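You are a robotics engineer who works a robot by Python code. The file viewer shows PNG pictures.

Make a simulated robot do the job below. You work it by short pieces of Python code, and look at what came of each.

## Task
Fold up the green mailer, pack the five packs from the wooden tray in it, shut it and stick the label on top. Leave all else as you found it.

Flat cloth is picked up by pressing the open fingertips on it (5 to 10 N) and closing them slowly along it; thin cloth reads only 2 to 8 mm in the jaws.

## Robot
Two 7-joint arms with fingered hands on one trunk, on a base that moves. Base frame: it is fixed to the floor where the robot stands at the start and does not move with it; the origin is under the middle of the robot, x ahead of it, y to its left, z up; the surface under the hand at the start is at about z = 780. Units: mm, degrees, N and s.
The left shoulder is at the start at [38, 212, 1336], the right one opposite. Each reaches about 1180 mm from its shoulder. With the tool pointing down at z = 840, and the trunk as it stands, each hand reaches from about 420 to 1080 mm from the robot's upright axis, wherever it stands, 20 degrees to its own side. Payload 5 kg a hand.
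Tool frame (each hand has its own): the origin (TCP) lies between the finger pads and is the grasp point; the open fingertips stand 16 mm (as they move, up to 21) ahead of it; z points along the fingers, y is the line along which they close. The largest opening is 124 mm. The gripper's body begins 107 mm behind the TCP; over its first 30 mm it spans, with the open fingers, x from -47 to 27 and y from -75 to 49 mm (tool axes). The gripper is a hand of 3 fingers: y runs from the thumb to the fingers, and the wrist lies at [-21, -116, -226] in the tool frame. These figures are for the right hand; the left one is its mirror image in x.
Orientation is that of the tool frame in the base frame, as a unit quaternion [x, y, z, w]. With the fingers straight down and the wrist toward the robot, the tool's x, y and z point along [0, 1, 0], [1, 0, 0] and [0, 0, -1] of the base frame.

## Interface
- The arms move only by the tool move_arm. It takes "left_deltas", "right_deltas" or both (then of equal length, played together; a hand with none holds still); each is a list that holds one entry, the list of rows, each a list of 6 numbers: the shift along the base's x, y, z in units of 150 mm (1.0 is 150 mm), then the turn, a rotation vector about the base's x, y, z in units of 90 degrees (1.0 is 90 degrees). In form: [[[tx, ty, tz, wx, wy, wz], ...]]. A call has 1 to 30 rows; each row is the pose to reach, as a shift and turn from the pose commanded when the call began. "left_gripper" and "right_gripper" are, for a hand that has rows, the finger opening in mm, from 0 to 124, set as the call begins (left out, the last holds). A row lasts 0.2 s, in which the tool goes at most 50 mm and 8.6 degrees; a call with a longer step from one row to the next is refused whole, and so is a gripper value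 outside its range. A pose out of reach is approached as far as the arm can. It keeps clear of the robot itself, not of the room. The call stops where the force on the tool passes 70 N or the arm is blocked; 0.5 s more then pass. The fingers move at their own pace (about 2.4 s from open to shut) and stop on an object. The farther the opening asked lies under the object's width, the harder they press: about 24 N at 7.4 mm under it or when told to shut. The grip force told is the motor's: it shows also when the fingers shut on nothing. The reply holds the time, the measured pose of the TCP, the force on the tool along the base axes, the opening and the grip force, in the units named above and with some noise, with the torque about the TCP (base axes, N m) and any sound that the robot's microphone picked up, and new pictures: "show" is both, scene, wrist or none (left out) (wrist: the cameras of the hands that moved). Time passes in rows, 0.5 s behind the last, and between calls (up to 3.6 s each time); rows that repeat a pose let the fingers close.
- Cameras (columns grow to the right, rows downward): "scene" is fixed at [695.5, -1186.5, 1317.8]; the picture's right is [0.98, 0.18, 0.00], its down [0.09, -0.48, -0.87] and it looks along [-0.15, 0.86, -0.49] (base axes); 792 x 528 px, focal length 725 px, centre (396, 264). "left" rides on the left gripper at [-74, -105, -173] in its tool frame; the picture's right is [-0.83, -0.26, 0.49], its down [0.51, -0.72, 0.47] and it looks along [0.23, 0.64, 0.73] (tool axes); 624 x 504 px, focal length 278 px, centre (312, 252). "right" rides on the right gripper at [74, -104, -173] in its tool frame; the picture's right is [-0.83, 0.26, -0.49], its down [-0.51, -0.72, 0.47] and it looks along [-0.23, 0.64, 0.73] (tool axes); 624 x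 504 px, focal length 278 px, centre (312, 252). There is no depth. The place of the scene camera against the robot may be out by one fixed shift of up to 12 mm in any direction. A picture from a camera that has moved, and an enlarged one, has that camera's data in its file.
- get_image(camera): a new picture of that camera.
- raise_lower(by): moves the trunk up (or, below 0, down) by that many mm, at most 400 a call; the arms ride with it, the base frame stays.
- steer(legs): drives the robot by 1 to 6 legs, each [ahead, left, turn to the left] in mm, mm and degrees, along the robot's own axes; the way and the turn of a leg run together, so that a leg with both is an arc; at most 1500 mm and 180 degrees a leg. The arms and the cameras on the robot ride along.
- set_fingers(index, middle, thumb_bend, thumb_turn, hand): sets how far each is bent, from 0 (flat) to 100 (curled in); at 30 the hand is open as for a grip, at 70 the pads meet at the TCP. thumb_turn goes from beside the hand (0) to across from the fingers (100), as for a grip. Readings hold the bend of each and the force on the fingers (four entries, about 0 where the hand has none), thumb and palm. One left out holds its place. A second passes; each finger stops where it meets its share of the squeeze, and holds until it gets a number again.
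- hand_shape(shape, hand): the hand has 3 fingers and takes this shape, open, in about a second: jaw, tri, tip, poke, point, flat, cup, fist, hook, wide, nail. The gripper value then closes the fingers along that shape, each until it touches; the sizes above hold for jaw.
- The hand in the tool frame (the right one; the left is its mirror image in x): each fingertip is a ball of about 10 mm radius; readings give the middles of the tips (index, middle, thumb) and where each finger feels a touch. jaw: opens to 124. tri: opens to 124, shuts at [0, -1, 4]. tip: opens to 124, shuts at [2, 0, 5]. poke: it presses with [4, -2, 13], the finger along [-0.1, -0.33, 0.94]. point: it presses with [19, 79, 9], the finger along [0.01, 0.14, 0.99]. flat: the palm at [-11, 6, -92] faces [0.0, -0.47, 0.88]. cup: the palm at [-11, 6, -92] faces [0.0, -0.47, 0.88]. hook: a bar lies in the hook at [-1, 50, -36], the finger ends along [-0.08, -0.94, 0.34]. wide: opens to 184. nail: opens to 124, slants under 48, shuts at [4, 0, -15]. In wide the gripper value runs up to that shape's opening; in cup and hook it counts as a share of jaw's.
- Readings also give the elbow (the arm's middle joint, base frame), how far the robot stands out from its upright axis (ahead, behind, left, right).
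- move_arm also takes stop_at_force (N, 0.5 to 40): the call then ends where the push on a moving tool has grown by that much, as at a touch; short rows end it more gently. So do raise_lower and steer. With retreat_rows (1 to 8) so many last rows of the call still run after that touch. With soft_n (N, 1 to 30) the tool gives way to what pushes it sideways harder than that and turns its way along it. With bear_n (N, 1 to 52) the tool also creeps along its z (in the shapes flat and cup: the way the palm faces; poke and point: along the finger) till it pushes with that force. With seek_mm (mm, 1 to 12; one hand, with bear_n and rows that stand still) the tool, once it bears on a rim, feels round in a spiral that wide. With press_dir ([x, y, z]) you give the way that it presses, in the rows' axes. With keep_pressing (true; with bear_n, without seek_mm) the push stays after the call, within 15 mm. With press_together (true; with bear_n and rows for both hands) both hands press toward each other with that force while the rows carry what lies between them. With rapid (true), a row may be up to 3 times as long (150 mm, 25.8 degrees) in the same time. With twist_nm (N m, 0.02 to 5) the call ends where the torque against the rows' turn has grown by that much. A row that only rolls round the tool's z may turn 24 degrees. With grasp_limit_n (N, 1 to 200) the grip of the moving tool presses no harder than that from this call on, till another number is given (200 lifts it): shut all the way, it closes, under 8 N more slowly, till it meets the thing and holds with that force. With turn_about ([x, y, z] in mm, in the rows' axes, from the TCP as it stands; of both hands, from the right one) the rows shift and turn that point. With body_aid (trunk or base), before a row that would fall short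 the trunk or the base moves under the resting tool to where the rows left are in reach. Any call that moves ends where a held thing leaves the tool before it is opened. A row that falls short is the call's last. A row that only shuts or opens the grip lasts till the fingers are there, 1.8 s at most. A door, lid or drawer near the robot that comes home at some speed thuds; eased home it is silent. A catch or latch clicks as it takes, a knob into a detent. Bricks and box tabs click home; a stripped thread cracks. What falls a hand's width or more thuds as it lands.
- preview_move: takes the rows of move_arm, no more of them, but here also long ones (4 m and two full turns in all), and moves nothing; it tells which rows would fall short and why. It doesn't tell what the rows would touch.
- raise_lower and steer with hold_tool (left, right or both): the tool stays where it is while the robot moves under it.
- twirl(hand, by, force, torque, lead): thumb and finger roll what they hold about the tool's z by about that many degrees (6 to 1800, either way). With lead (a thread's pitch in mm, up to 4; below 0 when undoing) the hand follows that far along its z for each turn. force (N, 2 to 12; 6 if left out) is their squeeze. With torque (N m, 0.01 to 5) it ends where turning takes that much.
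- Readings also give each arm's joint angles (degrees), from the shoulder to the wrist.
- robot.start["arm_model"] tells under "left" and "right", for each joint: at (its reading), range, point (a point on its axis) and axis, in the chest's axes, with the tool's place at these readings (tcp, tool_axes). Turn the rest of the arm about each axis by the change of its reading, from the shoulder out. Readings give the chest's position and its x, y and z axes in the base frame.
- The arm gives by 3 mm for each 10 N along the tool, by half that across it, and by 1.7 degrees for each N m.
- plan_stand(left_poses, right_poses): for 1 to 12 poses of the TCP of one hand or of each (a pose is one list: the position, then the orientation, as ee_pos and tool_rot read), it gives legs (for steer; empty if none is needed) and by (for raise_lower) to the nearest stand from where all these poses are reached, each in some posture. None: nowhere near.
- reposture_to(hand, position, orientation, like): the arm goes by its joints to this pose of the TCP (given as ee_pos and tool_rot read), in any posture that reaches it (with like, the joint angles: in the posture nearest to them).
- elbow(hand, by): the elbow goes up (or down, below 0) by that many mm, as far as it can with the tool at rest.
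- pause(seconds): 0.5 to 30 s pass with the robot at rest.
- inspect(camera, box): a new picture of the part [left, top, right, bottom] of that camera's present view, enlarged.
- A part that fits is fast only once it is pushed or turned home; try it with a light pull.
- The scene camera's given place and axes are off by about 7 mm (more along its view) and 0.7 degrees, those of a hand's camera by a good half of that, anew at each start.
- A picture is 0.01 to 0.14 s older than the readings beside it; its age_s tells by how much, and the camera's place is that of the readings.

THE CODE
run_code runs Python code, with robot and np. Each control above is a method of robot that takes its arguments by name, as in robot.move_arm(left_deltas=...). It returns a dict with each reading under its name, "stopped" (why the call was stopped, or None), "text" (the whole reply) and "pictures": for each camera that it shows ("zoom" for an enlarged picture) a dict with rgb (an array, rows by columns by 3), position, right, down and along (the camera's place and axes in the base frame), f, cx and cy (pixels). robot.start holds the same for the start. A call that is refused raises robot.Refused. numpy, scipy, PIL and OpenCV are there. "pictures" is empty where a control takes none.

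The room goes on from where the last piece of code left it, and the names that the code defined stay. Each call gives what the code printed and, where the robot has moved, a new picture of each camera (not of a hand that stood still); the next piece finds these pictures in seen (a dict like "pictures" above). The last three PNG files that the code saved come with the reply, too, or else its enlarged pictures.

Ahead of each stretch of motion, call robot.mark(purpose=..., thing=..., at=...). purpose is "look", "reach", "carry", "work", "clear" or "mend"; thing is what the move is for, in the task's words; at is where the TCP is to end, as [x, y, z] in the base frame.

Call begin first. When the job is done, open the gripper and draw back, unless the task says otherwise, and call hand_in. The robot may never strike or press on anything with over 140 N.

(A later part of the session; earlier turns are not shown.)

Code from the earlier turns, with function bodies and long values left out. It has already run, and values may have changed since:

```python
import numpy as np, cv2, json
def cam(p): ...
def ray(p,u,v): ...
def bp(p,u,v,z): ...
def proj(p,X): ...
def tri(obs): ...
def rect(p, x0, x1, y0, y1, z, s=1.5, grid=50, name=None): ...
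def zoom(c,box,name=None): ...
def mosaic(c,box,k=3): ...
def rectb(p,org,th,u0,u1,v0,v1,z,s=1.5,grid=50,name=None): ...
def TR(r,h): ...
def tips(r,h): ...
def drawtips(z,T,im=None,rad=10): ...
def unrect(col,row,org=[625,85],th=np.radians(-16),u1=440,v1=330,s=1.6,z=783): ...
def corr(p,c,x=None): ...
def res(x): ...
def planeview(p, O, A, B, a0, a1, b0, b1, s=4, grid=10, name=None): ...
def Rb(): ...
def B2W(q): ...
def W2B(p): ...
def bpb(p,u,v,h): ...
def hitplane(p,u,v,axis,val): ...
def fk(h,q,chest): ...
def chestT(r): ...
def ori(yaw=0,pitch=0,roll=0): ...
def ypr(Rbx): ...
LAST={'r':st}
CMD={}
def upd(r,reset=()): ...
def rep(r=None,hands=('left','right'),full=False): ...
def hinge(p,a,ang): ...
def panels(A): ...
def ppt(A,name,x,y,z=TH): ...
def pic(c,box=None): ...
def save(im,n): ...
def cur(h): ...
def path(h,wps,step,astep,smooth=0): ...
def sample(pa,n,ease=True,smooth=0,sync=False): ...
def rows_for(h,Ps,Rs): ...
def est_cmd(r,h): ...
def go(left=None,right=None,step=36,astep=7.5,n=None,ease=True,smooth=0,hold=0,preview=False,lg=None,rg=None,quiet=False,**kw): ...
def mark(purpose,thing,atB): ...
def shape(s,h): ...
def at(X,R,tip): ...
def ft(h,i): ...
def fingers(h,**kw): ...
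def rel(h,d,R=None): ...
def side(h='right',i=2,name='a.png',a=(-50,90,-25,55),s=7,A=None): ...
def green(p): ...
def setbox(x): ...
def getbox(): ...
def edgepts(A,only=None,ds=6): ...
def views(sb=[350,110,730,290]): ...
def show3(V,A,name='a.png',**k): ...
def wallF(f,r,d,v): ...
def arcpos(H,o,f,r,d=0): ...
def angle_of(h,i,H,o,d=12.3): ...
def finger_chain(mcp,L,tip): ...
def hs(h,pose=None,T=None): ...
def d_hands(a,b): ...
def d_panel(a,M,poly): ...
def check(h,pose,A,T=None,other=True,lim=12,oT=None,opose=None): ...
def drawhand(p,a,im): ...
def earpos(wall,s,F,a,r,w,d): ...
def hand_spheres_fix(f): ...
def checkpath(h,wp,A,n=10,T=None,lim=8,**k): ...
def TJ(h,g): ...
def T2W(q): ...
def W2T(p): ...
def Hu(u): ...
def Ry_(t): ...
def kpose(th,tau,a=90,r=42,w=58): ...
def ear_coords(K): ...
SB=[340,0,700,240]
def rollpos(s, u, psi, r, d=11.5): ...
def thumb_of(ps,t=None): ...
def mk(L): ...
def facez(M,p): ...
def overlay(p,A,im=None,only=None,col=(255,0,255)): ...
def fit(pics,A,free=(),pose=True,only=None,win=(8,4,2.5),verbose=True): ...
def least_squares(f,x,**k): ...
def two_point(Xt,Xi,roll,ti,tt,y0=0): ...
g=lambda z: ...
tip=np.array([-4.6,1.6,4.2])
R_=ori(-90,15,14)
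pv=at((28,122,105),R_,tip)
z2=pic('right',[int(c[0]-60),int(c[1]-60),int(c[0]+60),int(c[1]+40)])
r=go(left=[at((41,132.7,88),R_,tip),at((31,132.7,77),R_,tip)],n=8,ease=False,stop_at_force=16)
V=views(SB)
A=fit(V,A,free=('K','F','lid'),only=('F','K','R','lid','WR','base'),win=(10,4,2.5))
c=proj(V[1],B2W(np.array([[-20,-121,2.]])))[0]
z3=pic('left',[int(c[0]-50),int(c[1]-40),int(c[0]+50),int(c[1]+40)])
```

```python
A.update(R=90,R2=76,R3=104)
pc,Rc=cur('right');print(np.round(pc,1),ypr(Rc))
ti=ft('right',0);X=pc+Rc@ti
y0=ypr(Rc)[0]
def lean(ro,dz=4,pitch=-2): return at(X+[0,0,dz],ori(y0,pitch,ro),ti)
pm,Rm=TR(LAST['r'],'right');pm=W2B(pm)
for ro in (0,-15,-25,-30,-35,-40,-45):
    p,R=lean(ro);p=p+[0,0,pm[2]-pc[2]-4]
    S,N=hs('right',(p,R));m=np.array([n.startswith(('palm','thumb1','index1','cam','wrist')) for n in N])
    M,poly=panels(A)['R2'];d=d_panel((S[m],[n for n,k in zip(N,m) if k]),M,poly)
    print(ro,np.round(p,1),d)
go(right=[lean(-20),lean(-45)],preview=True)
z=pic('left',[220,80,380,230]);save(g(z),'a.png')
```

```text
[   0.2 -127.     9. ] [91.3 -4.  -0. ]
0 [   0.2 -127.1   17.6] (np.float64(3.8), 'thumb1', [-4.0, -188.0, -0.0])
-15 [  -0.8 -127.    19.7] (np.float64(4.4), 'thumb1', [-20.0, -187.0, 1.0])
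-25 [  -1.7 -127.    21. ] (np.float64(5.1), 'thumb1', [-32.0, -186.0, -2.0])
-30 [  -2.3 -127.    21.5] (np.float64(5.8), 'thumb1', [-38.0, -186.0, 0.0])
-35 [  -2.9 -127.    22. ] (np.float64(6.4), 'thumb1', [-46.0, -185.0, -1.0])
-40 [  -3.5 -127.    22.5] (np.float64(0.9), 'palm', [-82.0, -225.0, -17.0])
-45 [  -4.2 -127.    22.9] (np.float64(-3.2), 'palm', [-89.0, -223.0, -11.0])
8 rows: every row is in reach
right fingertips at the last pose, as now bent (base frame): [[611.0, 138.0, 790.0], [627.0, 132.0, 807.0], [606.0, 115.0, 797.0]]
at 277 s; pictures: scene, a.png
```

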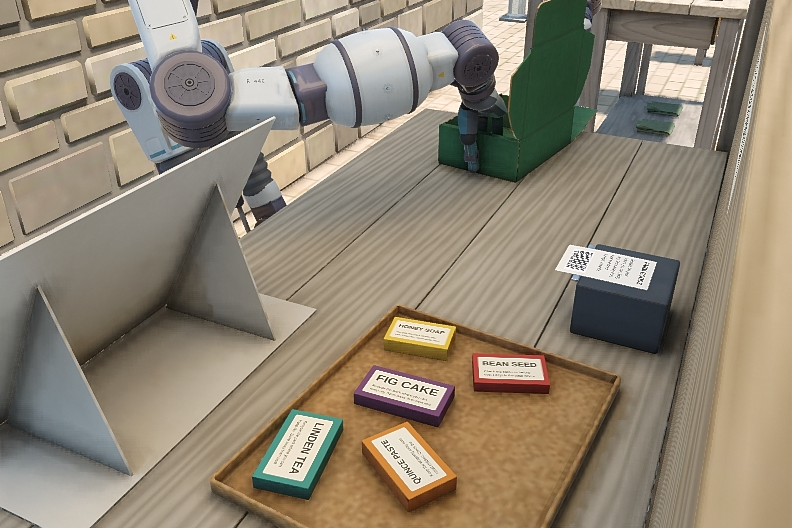

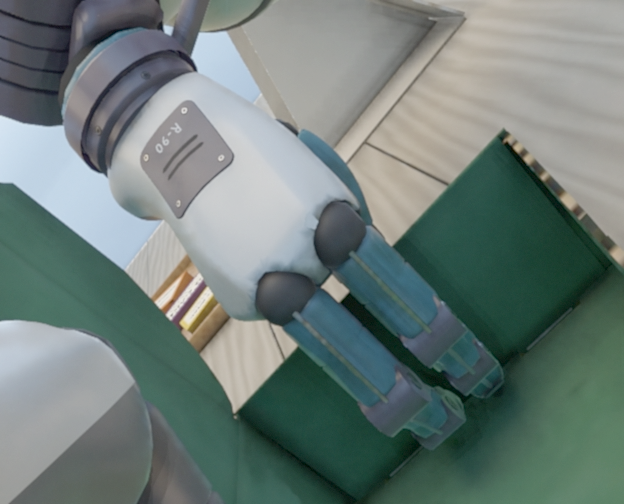

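```python
mark('work','front and back walls of the mailer',(4,136,70))
r=go(left=[at((29,133,79.5),R_,tip),at((10,134,71),R_,tip),at((0,134,63),R_,tip)],n=7,stop_at_force=14)
print([l for l in r['text'].split('\n') if ('touch' in l or 'sound' in l or 'click' in l)]);rep(r,['right'])
z3=pic('left',[270,250,430,380]);save(g(z3),'a.png')
z2=pic('right',[355,76,475,176]);save(g(z2),'b.png')
```

```text
t 280.2 stopped: None []
left B [  4.  138.8  65. ] ypr [-90.4  14.9  13.6] F [ 0.6  0.5 -0.1] gap 0.1 ff [0.0, 0.1, 0.0, 0.1, 0.0, 0.0] bend [71.0, 93.0, 100.0, 100.0]
   tips [[0.4, 136.7, 59.6], [3.4, 156.6, 120.1], [-15.1, 155.0, 109.1]] elb [-403.  428.  454.] q [84.2, 60.9, -96.9, 87.3, -36.7, 46.9, 69.8]
TEXT: ["left joints allow a turn about the tool's z of: [230.0, -210.0]"]
['right_touch: [[10.7, 6.6, 8.0], [-15.3, 4.8, 2.6], [1.0, -3.8, 1.3]]']
t 280.2 stopped: None []
right B [  -0.3 -125.4   18. ] ypr [91.2 -3.5 -0. ] F [-0.6 -0.5 15.7] gap 12.9 ff [23.7, 3.7, 0.0, 0.0, 19.6, 0.1] bend [70.0, 70.0, 66.0, 100.0]
   tips [[-9.1, -113.4, 14.5], [14.8, -113.5, 14.5], [-1.4, -137.8, 17.0]] elb [-245. -575.  210.] q [52.2, 26.5, -51.9, 95.1, 63.8, -71.2, -37.8]
at 280 s; pictures: scene, left, a.png, b.png
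```

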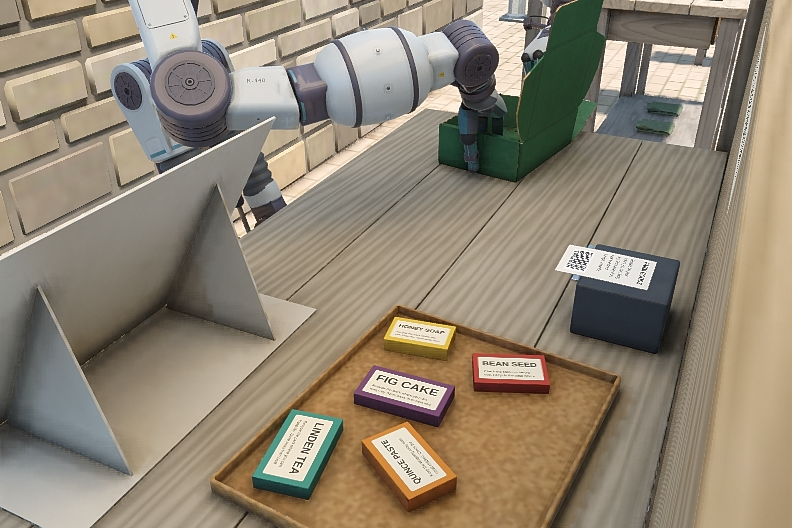

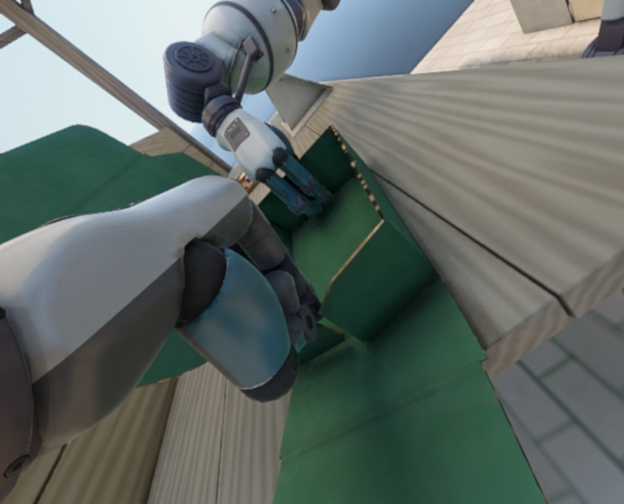

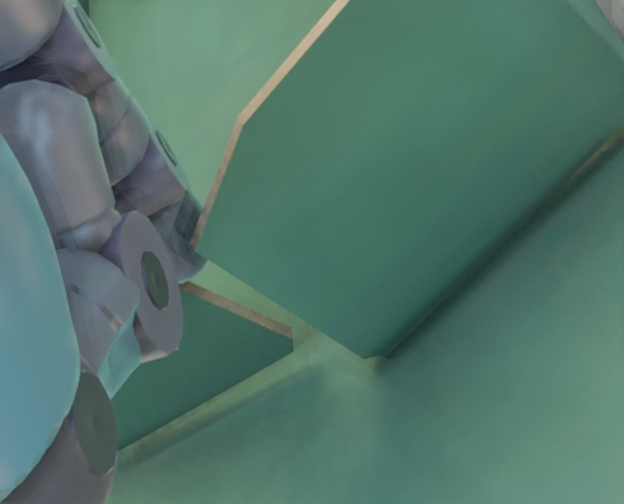

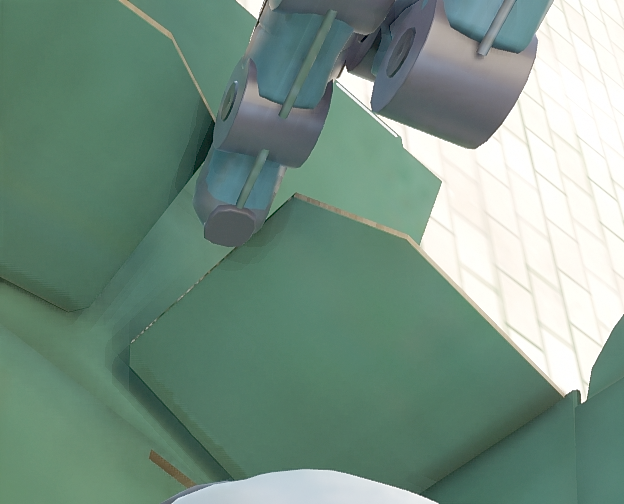

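```python
mark('mend','left ears of the mailer',(1,126,41))
r=go(left=[rel('left',(-2,-4,22)),((0,128,108),ori(-90,0,5))],n=4,quiet=True)
r=shape('jaw','left')
r=go(left=[((1,130,92),ori(-90,0,4))],n=4,hold=2,lg=42)
V=views(SB)
c=proj(V[1],B2W(np.array([[0,135,50.]])))[0]
z3=pic('left',[int(c[0]-100),int(c[1]-80),int(c[0]+100),int(c[1]+80)]);save(g(z3),'a.png')
z2=pic('right',[345,60,475,170]);save(g(z2),'b.png')
```

```text
TEXT: ["left joints allow a turn about the tool's z of: [300.0, -40.0]"]
t 285.1 stopped: None []
left B [  1.7 130.3  90.7] ypr [-90.4   0.1   3.5] F [-0.1  0.1  0.4] gap 48.1 ff [0.0, 0.1, 0.0, 0.1, 0.0, 0.0] bend [55.0, 55.0, 54.0, 100.0]
   tips [[-7.3, 97.9, 85.4], [17.6, 97.3, 86.3], [2.3, 166.5, 87.2]] elb [-356.  409.  503.] q [97.1, 56.6, -107.0, 90.6, -54.8, 50.9, 95.1]
TEXT: ["left joints allow a turn about the tool's z of: [300.0, -40.0]"]
at 285 s; pictures: scene, left, a.png, b.png
```

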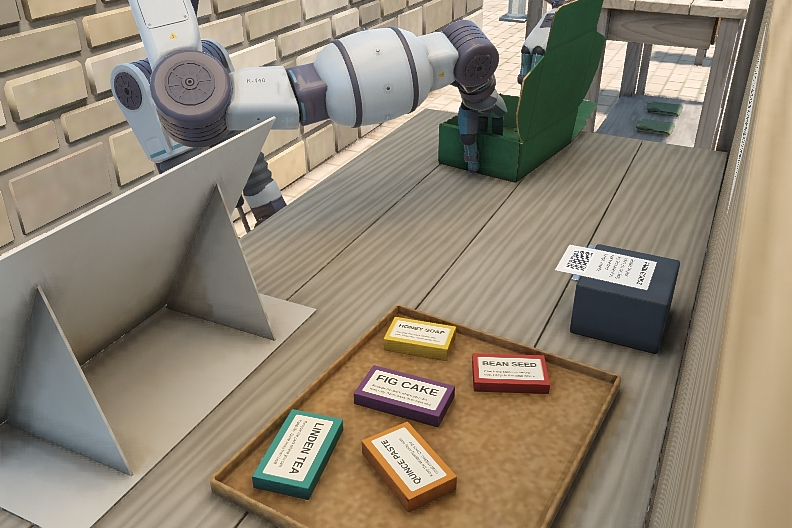

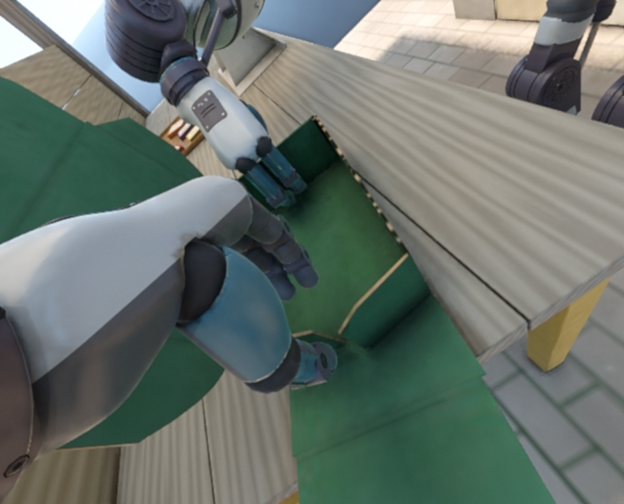

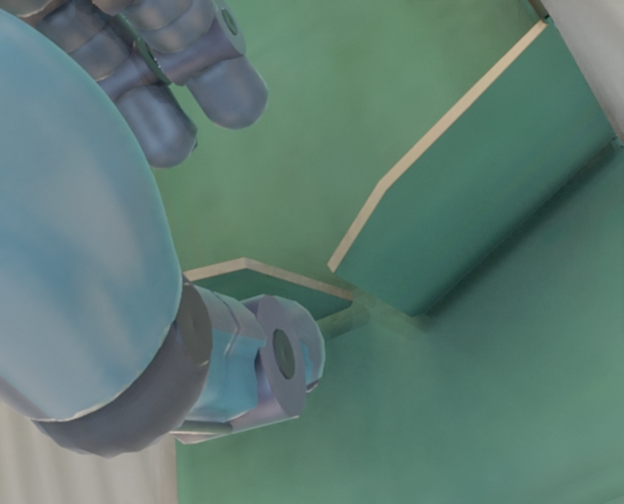

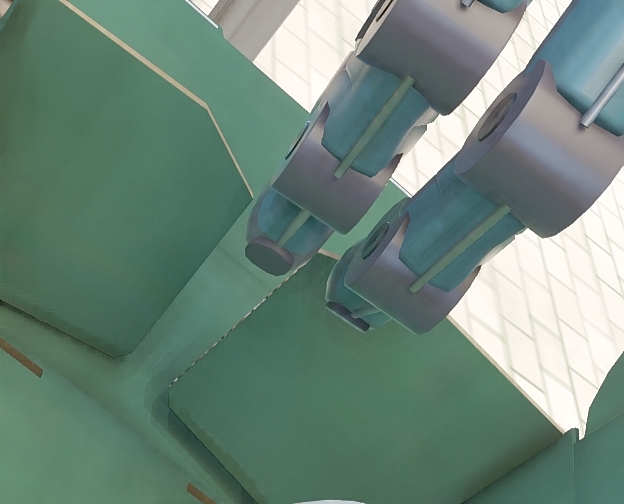

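```python
r=go(left=[((1,132,47),ori(-90,0,2))],n=5,lg=34,stop_at_force=10,quiet=True)
r=go(left=[((1,128,44),ori(-90,0,2))],n=3,hold=3,lg=0,grasp_limit_n=18)
r=go(left=[rel('left',(-1,0,-10))],n=5,stop_at_force=12)
rep(r,['right'])
V=views(SB);A.update(K=88);A=fit(V,A,free=('K','F','lid'),only=('F','K','R','lid','WR','base'),win=(10,4,2.5))
z2=pic('right',[345,60,475,170]);save(g(z2),'b.png')
z3=pic('left',[250,250,430,390]);save(g(z3),'a.png')
```

```text
TEXT: ["left joints allow a turn about the tool's z of: [300.0, -40.0]"]
t 289.0 stopped: None []
left B [  1.2 128.8  41.4] ypr [-90.6   0.    1.5] F [0.8 1.  1. ] gap 1.8 ff [0.1, 0.4, 0.0, 0.1, 2.2, 0.0] bend [70.0, 70.0, 68.0, 100.0]
   tips [[-6.5, 119.9, 36.9], [16.6, 122.4, 36.5], [2.8, 144.4, 37.3]] elb [-338.  393.  477.] q [93.8, 53.5, -108.0, 85.9, -53.1, 50.2, 92.3]
TEXT: ["left joints allow a turn about the tool's z of: [300.0, -40.0]"]
t 290.7 stopped: stopped in row 5 (left hand): the force on the tool changed by as much as was asked; the commanded pose now lies on the row's line, as far along as the tool got []
left B [  0.2 128.9  38.5] ypr [-90.7  -0.2   1.4] F [-1.7  2.2  2. ] gap 0.0 ff [0.0, 5.3, 0.0, 0.0, 30.1, 0.0] bend [72.0, 71.0, 69.0, 100.0]
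   tips [[-7.8, 127.7, 36.7], [16.3, 126.1, 34.6], [2.5, 137.9, 36.7]] elb [-339.  399.  476.] q [93.7, 53.6, -107.9, 86.1, -53.3, 50.3, 92.3]
TEXT: ["left joints allow a turn about the tool's z of: [300.0, -40.0]", "stopped in row 5 (left hand): the force on the tool changed by as much as was asked; the commanded pose now lies on the row's line, as far along as the tool got"]
t 290.7 stopped: stopped in row 5 (left hand): the force on the tool changed by as much as was asked; the commanded pose now lies on the row's line, as far along as the tool got []
right B [   0.  -125.4   18.5] ypr [91.3 -3.5 -0.1] F [-0.8 -3.3  2.4] gap 12.6 ff [12.9, 3.7, 0.0, 0.1, 17.7, 0.1] bend [70.0, 70.0, 66.0, 100.0]
   tips [[-8.8, -113.4, 15.0], [15.1, -113.5, 15.0], [-1.1, -137.7, 17.5]] elb [-249. -575.  211.] q [52.0, 26.5, -51.8, 95.2, 63.8, -71.0, -37.7]
box [666.97 237.54 -24.66] {'K': 80.5, 'F': 85.4, 'lid': 9.0} n [175, 51, 93] med 0.75
at 291 s; pictures: scene, left, b.png, a.png
```

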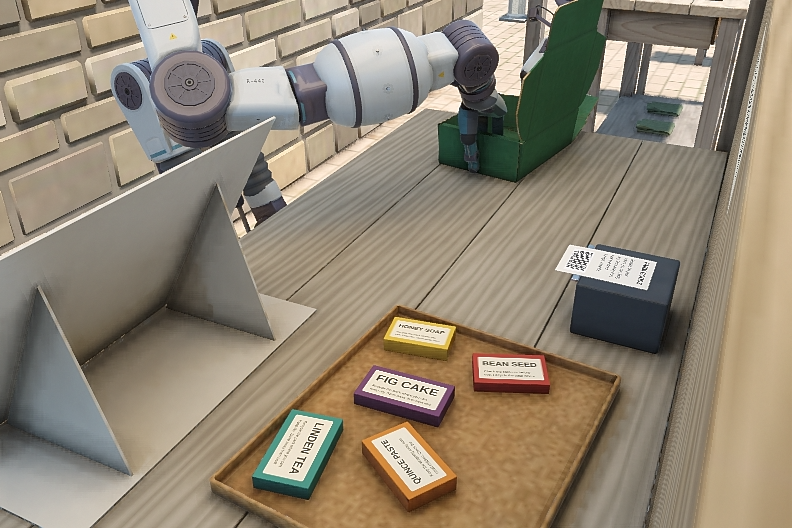

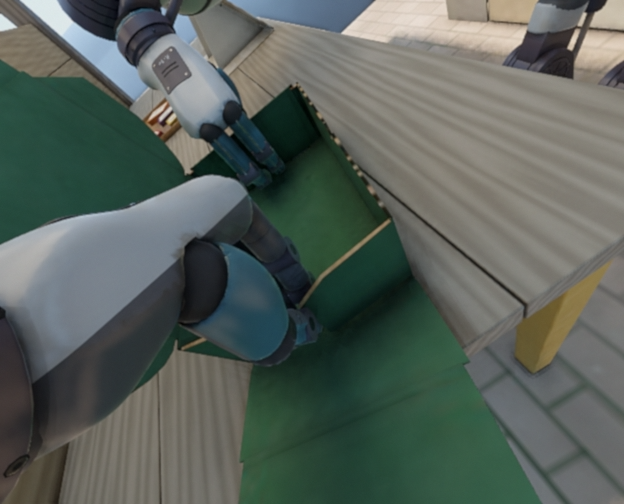

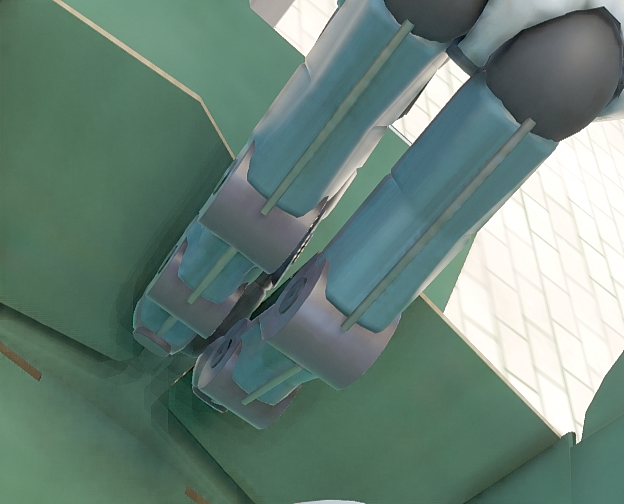

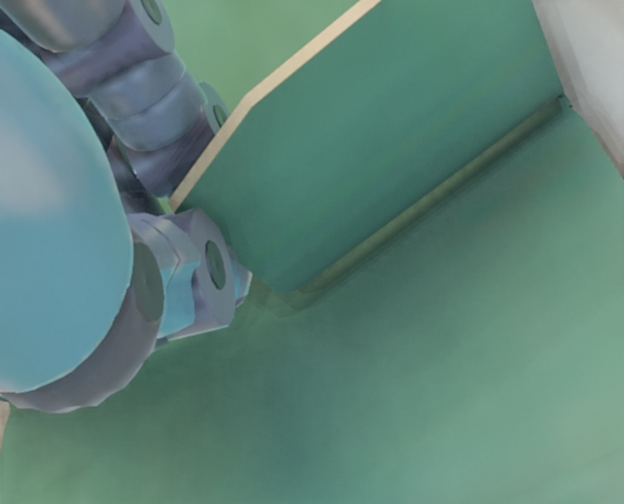

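```python
setbox([666.8,238.5,-24.3]);CMD['right']=est_cmd(LAST['r'],'right');print(np.round(cur('right')[0],1),np.round(cur('left')[0],1))
mark('mend','front-left ear of the mailer',(-28,127,41))
r=go(left=[((0,130,45),ori(-90,0,1))],n=2,hold=1,lg=26,quiet=True)
r=go(left=[((-30,129,47),ori(-90,0,0))],n=4,stop_at_force=8,quiet=True)
r=go(left=[((-30,126,46),ori(-90,0,0))],n=2,hold=4,lg=0,grasp_limit_n=24)
r=go(left=[rel('left',(3,0,-9))],n=5)
rep(r,['right'])
z2=pic('right',[170,130,330,260]);save(g(z2),'a.png')
```

```text
[ 1.000e-01 -1.245e+02  1.780e+01] [1.000e-01 1.291e+02 3.790e+01]
TEXT: ["left joints allow a turn about the tool's z of: [300.0, -40.0]"]
TEXT: ["left joints allow a turn about the tool's z of: [300.0, -40.0]"]
t 296.7 stopped: None []
left B [-30.8 125.9  45.3] ypr [-89.8   0.3   0.1] F [-0.7  2.7  0.8] gap 0.0 ff [0.0, 5.5, 0.0, 0.0, 2.4, 0.0] bend [71.0, 72.0, 70.0, 100.0]
   tips [[-36.2, 123.3, 41.0], [-15.9, 122.5, 41.5], [-27.7, 132.2, 43.0]] elb [-359.  410.  485.] q [94.3, 56.5, -108.8, 91.1, -54.9, 49.3, 95.6]
TEXT: ["left joints allow a turn about the tool's z of: [300.0, -40.0]"]
t 298.0 stopped: None []
left B [-27.9 125.4  44.9] ypr [-89.8   0.1   0.1] F [-4.5  2.8 18.6] gap 0.0 ff [0.0, 9.0, 0.0, 0.0, 59.0, 0.0] bend [71.0, 72.0, 70.0, 100.0]
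   tips [[-32.8, 124.3, 40.4], [-12.9, 123.3, 41.1], [-24.3, 131.3, 41.9]] elb [-357.  408.  485.] q [94.0, 56.0, -108.5, 90.4, -54.8, 49.4, 95.3]
TEXT: ["left joints allow a turn about the tool's z of: [300.0, -40.0]"]
t 298.0 stopped: None []
right B [  -1.4 -124.2   17.5] ypr [91.3 -3.3 -0.2] F [ 2.2 -2.1  3.3] gap 12.5 ff [11.5, 6.3, 0.1, 0.0, 18.7, 0.0] bend [70.0, 69.0, 67.0, 100.0]
   tips [[-10.6, -112.6, 14.1], [13.2, -109.5, 13.8], [-1.6, -136.5, 16.4]] elb [-247. -576.  213.] q [52.0, 26.4, -51.8, 94.8, 63.9, -70.9, -38.2]
at 298 s; pictures: scene, left, a.png
```

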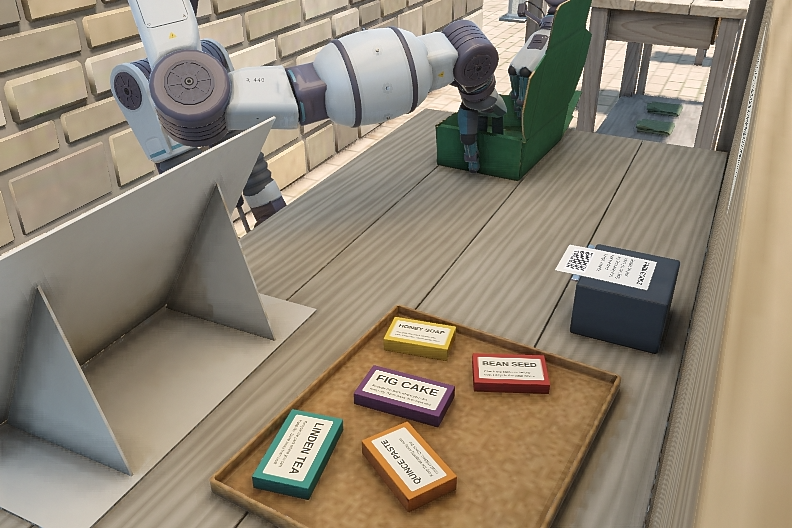

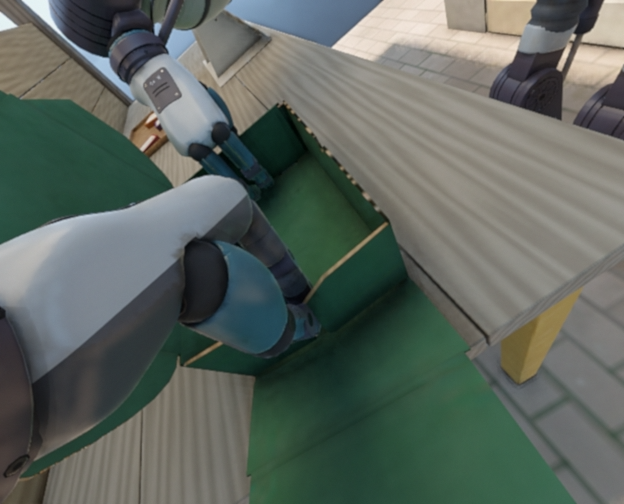

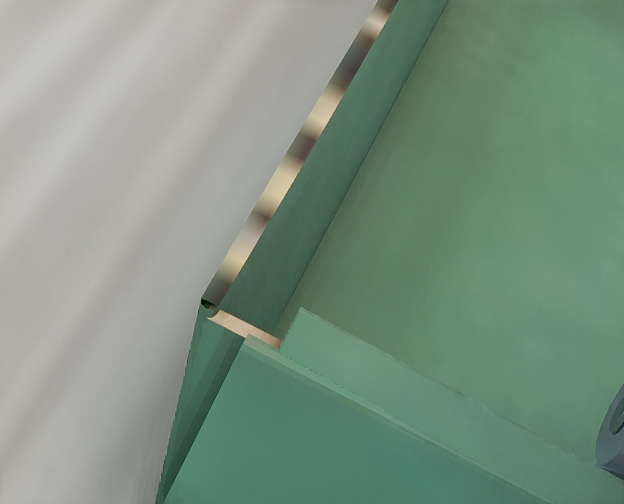

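```python
r=go(left=[rel('left',(-2,3,8))],n=3,hold=4,lg=36)
rep(r,['right'])
V=views(SB);setbox([652,244,-18]);A.update(K=84,F=85,lid=3)
A=fit(V,A,free=('K','F','lid','L'),only=('F','K','R','lid','WR','base','L','L3'),win=(20,10,4,2.5));show3(V,A)
```

```text
t 299.8 stopped: None []
left B [-29.4 128.4  46.5] ypr [-89.7   0.2   0.2] F [-0.4  0.8 -0.7] gap 39.2 ff [0.0, 0.0, 0.0, 0.0, 0.1, 0.0] bend [59.0, 58.0, 57.0, 100.0]
   tips [[-37.1, 100.5, 42.1], [-14.3, 100.8, 41.4], [-30.8, 159.3, 43.4]] elb [-358.  411.  484.] q [94.0, 56.5, -108.4, 90.7, -54.8, 49.5, 95.2]
TEXT: ["left joints allow a turn about the tool's z of: [300.0, -40.0]"]
t 299.8 stopped: None []
right B [   1.  -124.4   17.7] ypr [91.6 -3.4 -0.1] F [-0.5 -0.6  2.7] gap 12.5 ff [11.3, 6.4, 0.0, 0.0, 18.2, 0.0] bend [70.0, 69.0, 67.0, 100.0]
   tips [[-8.2, -112.8, 14.3], [15.5, -109.7, 14.0], [0.5, -137.1, 15.7]] elb [-245. -575.  213.] q [52.1, 26.4, -51.8, 95.0, 63.9, -71.0, -38.1]
box [656.16 243.77 -18.92] {'K': 80.0, 'F': 85.2, 'lid': 6.3, 'L': 43.4} n [215, 67, 108] med 0.69
at 300 s; pictures: scene, left, a.png, b.png
```

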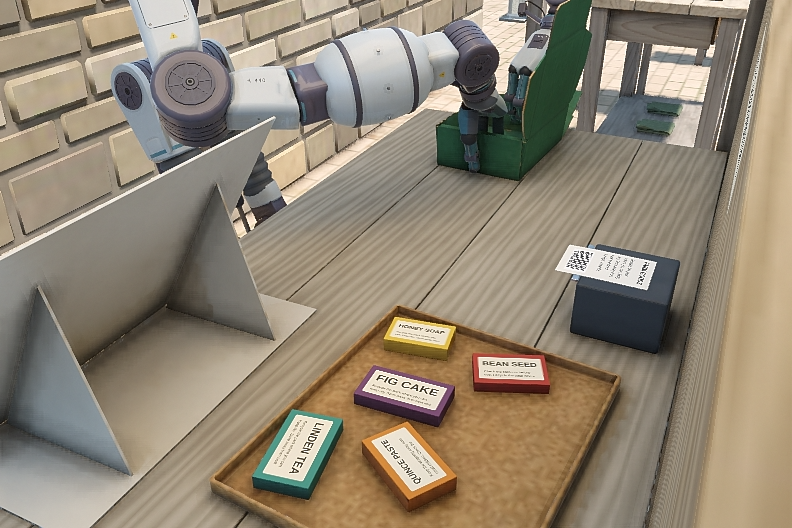

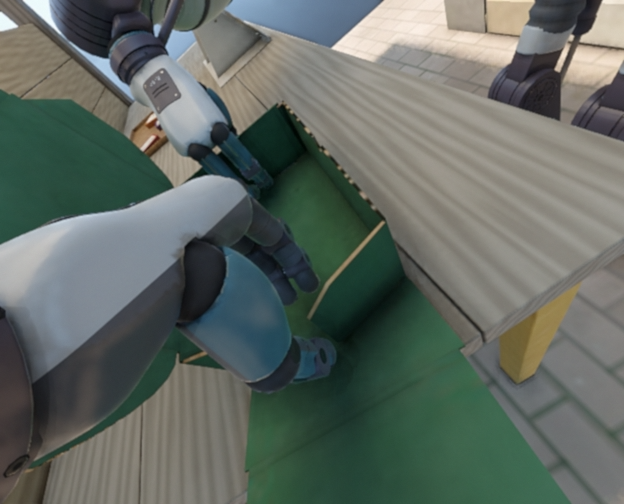

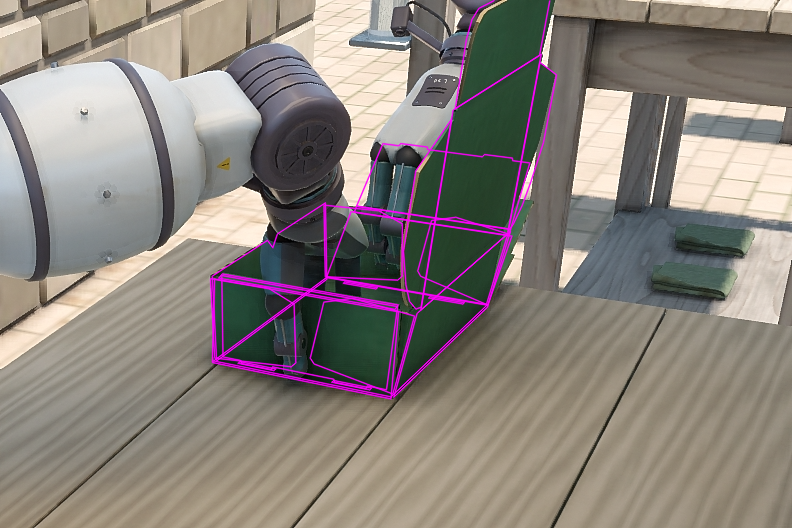

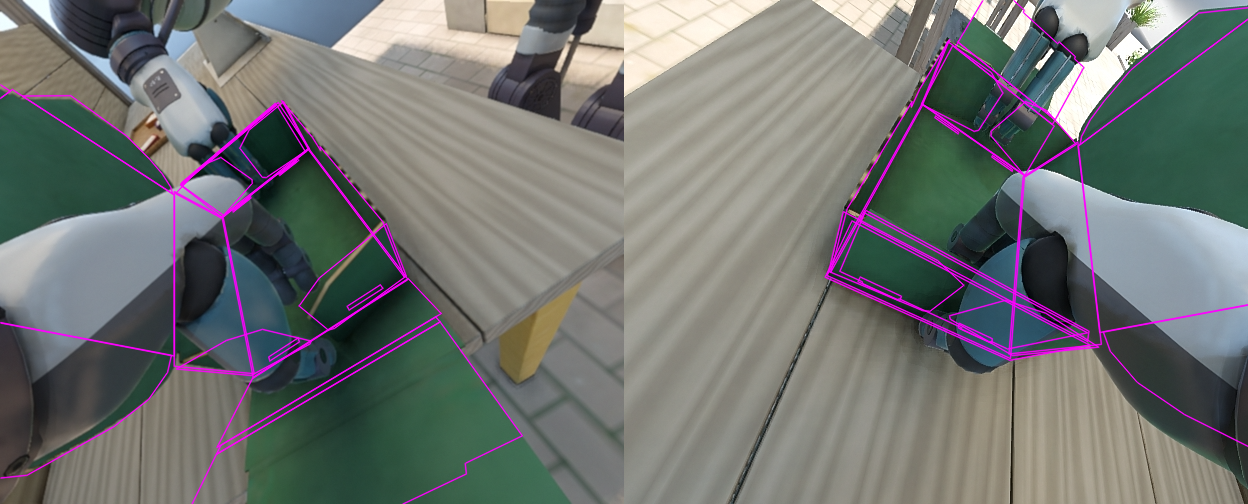

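```python
A['L']=30;A=fit(V,A,free=('L','L3'),pose=False,only=('L','L3'),win=(20,10,4,2.5))
rep()
z3=pic('left',[260,200,440,345]);z2=pic('right',[300,30,460,160])
save(overlay(z3,A,im=g(z3),only=('FL','L','F')),'a.png');save(overlay(z2,A,im=g(z2),only=('FL','KL','L','L3','F')),'b.png')
for uv in [(170,400),(225,300)]: print(np.round(bpb(z3,*uv,68 if uv[0]<200 else 78),1))
```

```text
box [656.16 243.77 -18.92] {'L': 22.8, 'L3': 1.8} n [27, 32, 23] med 0.39
t 299.8 stopped: None []
left B [ -5.5 129.   46.5] ypr [-95.1   0.2   0.2] F [-0.3  0.9 -0.7] gap 39.2 ff [0.0, 0.0, 0.0, 0.0, 0.1, 0.0] bend [59.0, 58.0, 57.0, 100.0]
   tips [[-15.7, 102.0, 42.1], [7.0, 100.2, 41.4], [-3.9, 160.0, 43.4]] elb [-307.  441.  484.] q [94.0, 56.5, -108.4, 90.7, -54.8, 49.5, 95.2]
right B [   1.1 -125.5   17.7] ypr [86.2 -3.4 -0.1] F [-0.6 -0.5  2.7] gap 12.5 ff [11.3, 6.4, 0.0, 0.0, 18.2, 0.0] bend [70.0, 69.0, 67.0, 100.0]
   tips [[-7.0, -113.1, 14.3], [16.9, -112.2, 14.0], [-0.5, -138.1, 15.7]] elb [-286. -551.  213.] q [52.1, 26.4, -51.8, 95.0, 63.9, -71.0, -38.1]
[-15.4 146.3  68. ]
[-36.3 141.2  78. ]
at 300 s; pictures: a.png, b.png
```

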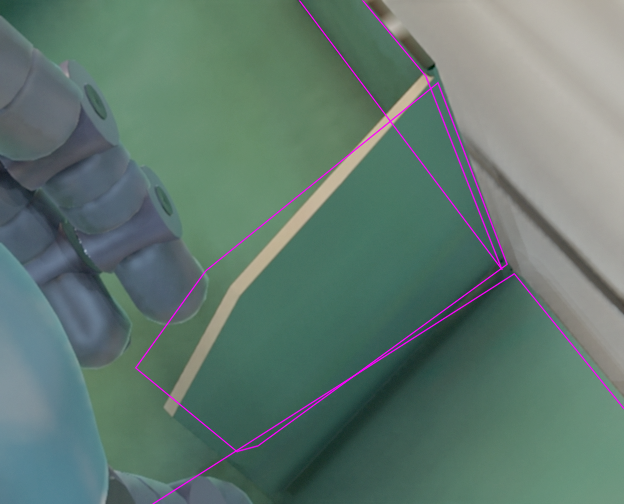

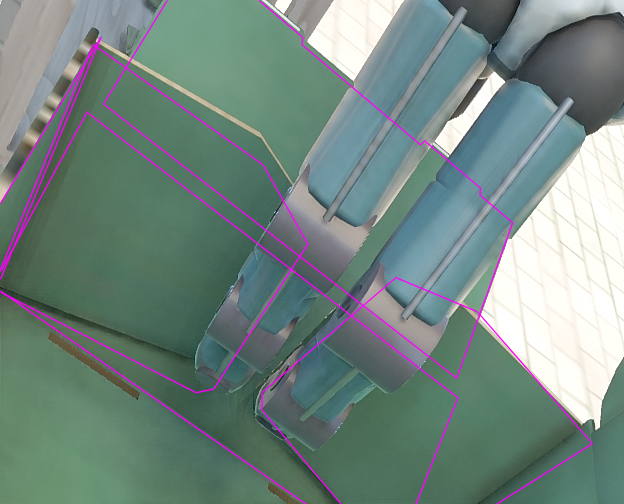

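```python
A['FL']=74
r=go(left=[((-7,138,47),ori(-93,0,0)),((-34,138,47),ori(-92,0,0))],n=5,stop_at_force=6,smooth=1,quiet=True)
r=go(left=[((-34,124,47),ori(-90,0,0))],n=5,hold=2,lg=0,grasp_limit_n=24)
r=go(left=[rel('left',(3,0,-9))],n=4)
rep(r,['right'])
z2=pic('right',[170,130,330,260]);save(g(z2),'a.png')
```

```text
TEXT: ["left joints allow a turn about the tool's z of: [300.0, -30.0]"]
t 303.1 stopped: None []
left B [-32.6 125.5  48. ] ypr [-89.8   0.1   0.1] F [0.4 1.  1.7] gap 3.8 ff [0.1, 0.4, 0.1, 0.0, 0.7, 0.1] bend [69.0, 70.0, 68.0, 100.0]
   tips [[-41.4, 113.0, 42.9], [-17.7, 117.4, 42.9], [-32.1, 139.5, 44.3]] elb [-335.  457.  491.] q [94.8, 60.1, -110.1, 97.4, -58.5, 43.9, 102.9]
TEXT: ["left joints allow a turn about the tool's z of: [310.0, -30.0]"]
t 304.2 stopped: None []
left B [-30.3 124.9  40.3] ypr [-89.8   0.1  -0.1] F [-1.6  0.5  4.9] gap 0.0 ff [14.6, 8.3, 0.0, 0.0, 23.5, 0.1] bend [71.0, 70.0, 70.0, 100.0]
   tips [[-38.0, 117.4, 36.5], [-15.4, 117.9, 35.4], [-30.2, 134.7, 37.8]] elb [-329.  454.  487.] q [93.8, 59.3, -109.8, 95.9, -57.8, 43.9, 101.9]
TEXT: ["left joints allow a turn about the tool's z of: [310.0, -30.0]"]
t 304.2 stopped: None []
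right B [   1.1 -125.5   17.6] ypr [86.1 -3.2 -0.2] F [-0.1 -0.7  4.8] gap 12.6 ff [12.4, 6.4, 0.1, 0.0, 18.3, 0.1] bend [70.0, 69.0, 67.0, 100.0]
   tips [[-7.0, -113.1, 14.2], [16.9, -112.2, 13.9], [-0.6, -138.0, 15.6]] elb [-286. -551.  213.] q [52.0, 26.4, -51.8, 94.9, 63.9, -71.0, -38.1]
at 304 s; pictures: scene, left, a.png
```

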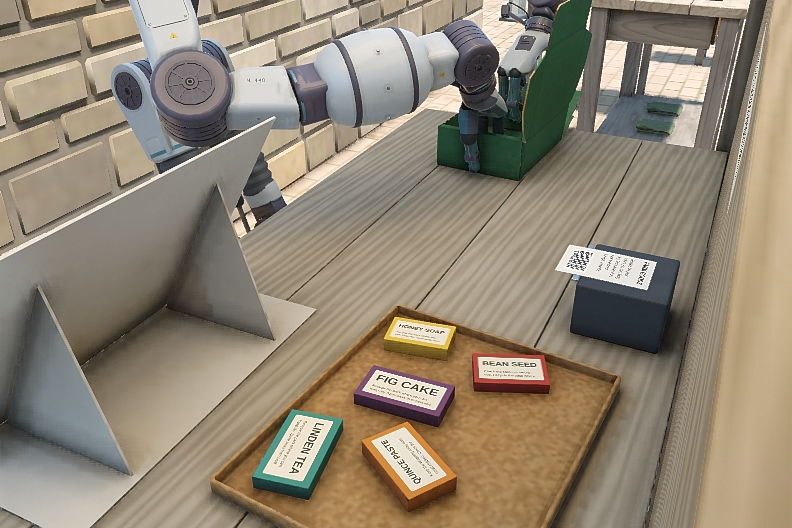

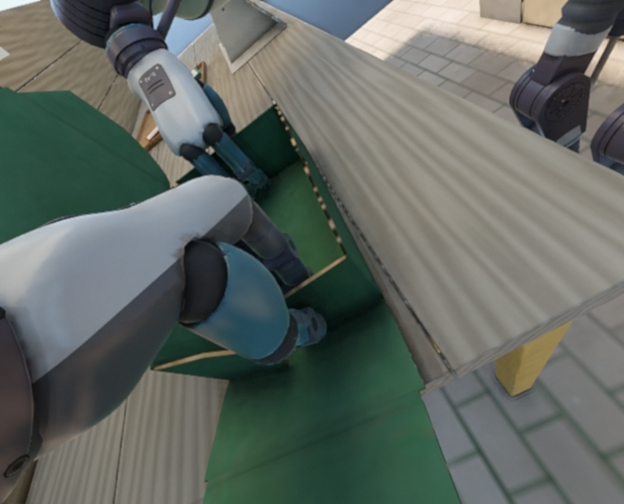

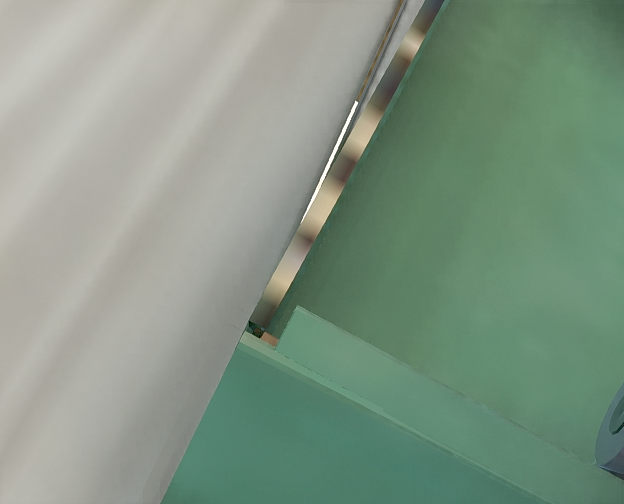

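```python
A.update(F=89.5,FL=90,K=84.5,lid=1.5)
pc,Rc=cur('right');ti=ft('right',0);tm=ft('right',1);tt=ft('right',2)
Xm=pc+Rc@tm;print(np.round(pc,1),np.round(Xm,1))
P1=at(Xm+[0,-0.8,-2],ori(90,1,11),tm)
Xi=P1[0]+P1[1]@ti
P2=at(Xi+[0,0,1.0],ori(90,1,-1),ti)
for P in (P1,P2):
    print(np.round(P[0],1),np.round(P[0]+np.array([ti,tm,tt])@P[1].T,1).tolist(),[c for c in check('right',P,A,lim=25) if c[0] in('lid','WR','K','hand','T')])
go(right=[P1,P2],preview=True)
```

```text
[   0.2 -125.5   17.8] [  16.1 -112.3   14.1]
[   2.  -127.7   17.5] [[-7.2, -115.7, 16.8], [16.1, -113.1, 12.1], [0.7, -140.1, 14.8]] [('WR', 7.0, 'flange')]
[   1.6 -127.7   20.4] [[-7.2, -115.7, 17.8], [16.6, -113.2, 18.0], [0.9, -140.1, 17.5]] []
5 rows: every row is in reach
right fingertips at the last pose, as now bent (base frame): [[611.0, 136.0, 797.0], [635.0, 131.0, 798.0], [611.0, 111.0, 798.0]]
at 304 s; pictures: scene
```

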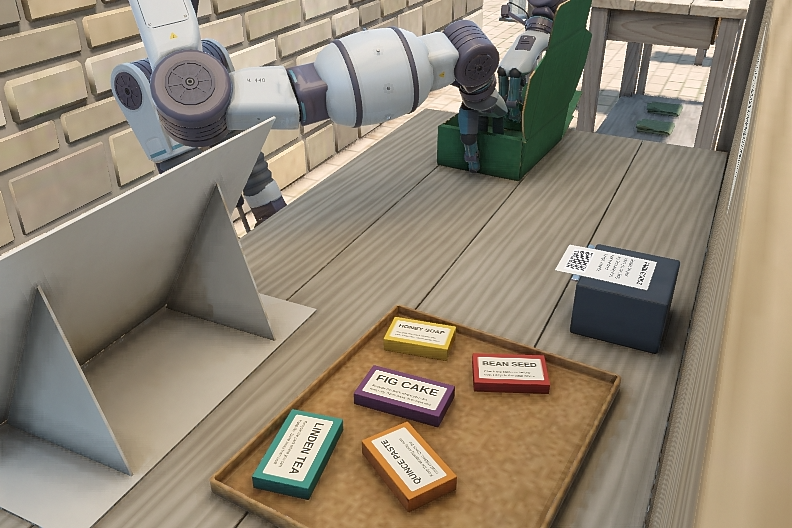

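```python
mark('work','right side wall of the mailer',(1,-126,21))
P1=at(Xm+[0,0,-2],ori(86.2,1,12),tm)
Xi=P1[0]+P1[1]@ti
P2=at(Xi+[0,0,1.0],ori(86.2,1,-1),ti)
r=go(right=[P1],left=[rel('left',(0,0,-2))],n=5,rg=0,grasp_limit_n=9)
print([l for l in r['text'].split('\n') if ('touch' in l or 'sound' in l or 'click' in l)])
```

```text
t 305.7 stopped: None []
left B [-30.2 125.4  39.6] ypr [-89.8   0.1   0.1] F [1.8 1.8 4.9] gap 0.0 ff [4.1, 4.8, 0.0, 0.0, 9.7, 0.0] bend [71.0, 70.0, 69.0, 100.0]
   tips [[-38.1, 117.7, 35.4], [-15.2, 118.5, 34.7], [-29.9, 136.0, 37.5]] elb [-327.  455.  486.] q [93.7, 59.2, -109.8, 95.9, -58.0, 43.7, 101.9]
right B [   2.2 -124.2   19.2] ypr [86.2  1.4 11.9] F [ 0.5 -1.   5.2] gap 12.5 ff [1.7, 9.5, 0.0, 0.1, 6.1, 0.0] bend [70.0, 70.0, 67.0, 100.0]
   tips [[-5.2, -111.5, 18.3], [18.0, -111.6, 14.2], [-1.5, -137.7, 16.7]] elb [-277. -536.  213.] q [52.9, 24.1, -48.7, 86.4, 76.3, -75.2, -42.1]
TEXT: ["left joints allow a turn about the tool's z of: [310.0, -30.0]", "right joints allow a turn about the tool's z of: [130.0, -140.0]"]
['left_touch: [[-8.1, 0.2, 4.1], [15.0, 0.4, 4.8], [-0.3, -3.1, 3.6]]', 'right_touch: [[6.3, 4.0, 4.7], [-18.9, 6.9, 6.8], [3.0, -5.0, 3.2]]']
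at 306 s; pictures: scene, right
```

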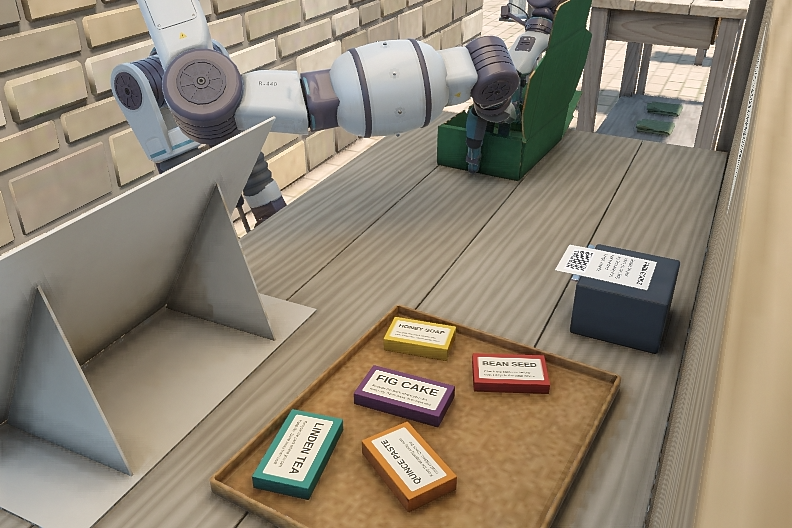

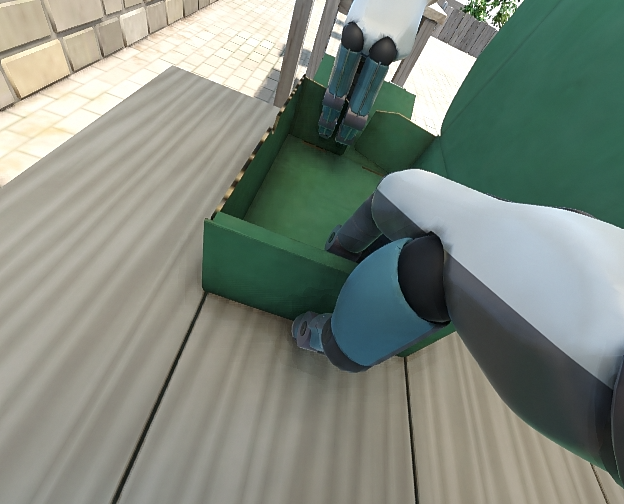

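```python
Xi=P1[0]+P1[1]@ti
P2=at(Xi+[0,0,1.0],ori(86.2,1,-2),ti)
r=go(right=[P1,P1,P2] and [P2],left=[cur('left')],n=6,rg=0,lg=0,grasp_limit_n=30)
print([l for l in r['text'].split('\n') if ('touch' in l or 'sound' in l or 'click' in l)])
z2=pic('right',[170,130,330,260]);save(g(z2),'a.png')
V=views(SB);A=fit(V,A,free=('K','F','lid'),only=('F','K','R','lid','WR','base'),win=(8,4,2.5))
z2=pic('right',[330,70,460,175]);save(overlay(z2,A,im=g(z2),only=('KL',)),'b.png')
```

```text
t 307.2 stopped: None []
left B [-30.3 125.4  39.1] ypr [-89.8   0.1   0.1] F [0.6 0.4 6.4] gap 0.0 ff [13.0, 9.8, 0.0, 0.1, 23.8, 0.0] bend [71.0, 71.0, 69.0, 100.0]
   tips [[-38.1, 117.8, 35.4], [-14.3, 119.3, 33.9], [-30.3, 135.2, 35.8]] elb [-329.  455.  486.] q [93.7, 59.2, -109.8, 95.9, -58.0, 43.6, 101.8]
right B [   0.3 -127.7   19.5] ypr [86.3  1.3 -1.6] F [-1.2  1.1  0.6] gap 9.8 ff [13.0, 6.1, 0.0, 0.0, 18.4, 0.1] bend [70.0, 68.0, 67.0, 100.0]
   tips [[-7.3, -116.5, 17.0], [17.0, -115.5, 16.3], [-3.0, -138.9, 17.6]] elb [-306. -560.  204.] q [49.8, 27.6, -49.6, 96.2, 65.9, -67.6, -41.4]
TEXT: ["left joints allow a turn about the tool's z of: [310.0, -30.0]", "right joints allow a turn about the tool's z of: [170.0, -160.0]"]
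['left_touch: [[-8.1, 0.0, 4.1], [15.1, -0.4, 5.3], [0.2, -3.7, 2.8]]', 'right_touch: [[7.9, 5.4, 2.8], [-15.5, 6.0, 4.0], [1.4, -4.2, 2.4]]']
box [655.47 243.71 -19.05] {'K': 80.6, 'F': 91.5, 'lid': 5.8} n [188, 46, 87] med 0.69
at 307 s; pictures: scene, right, a.png, b.png
```

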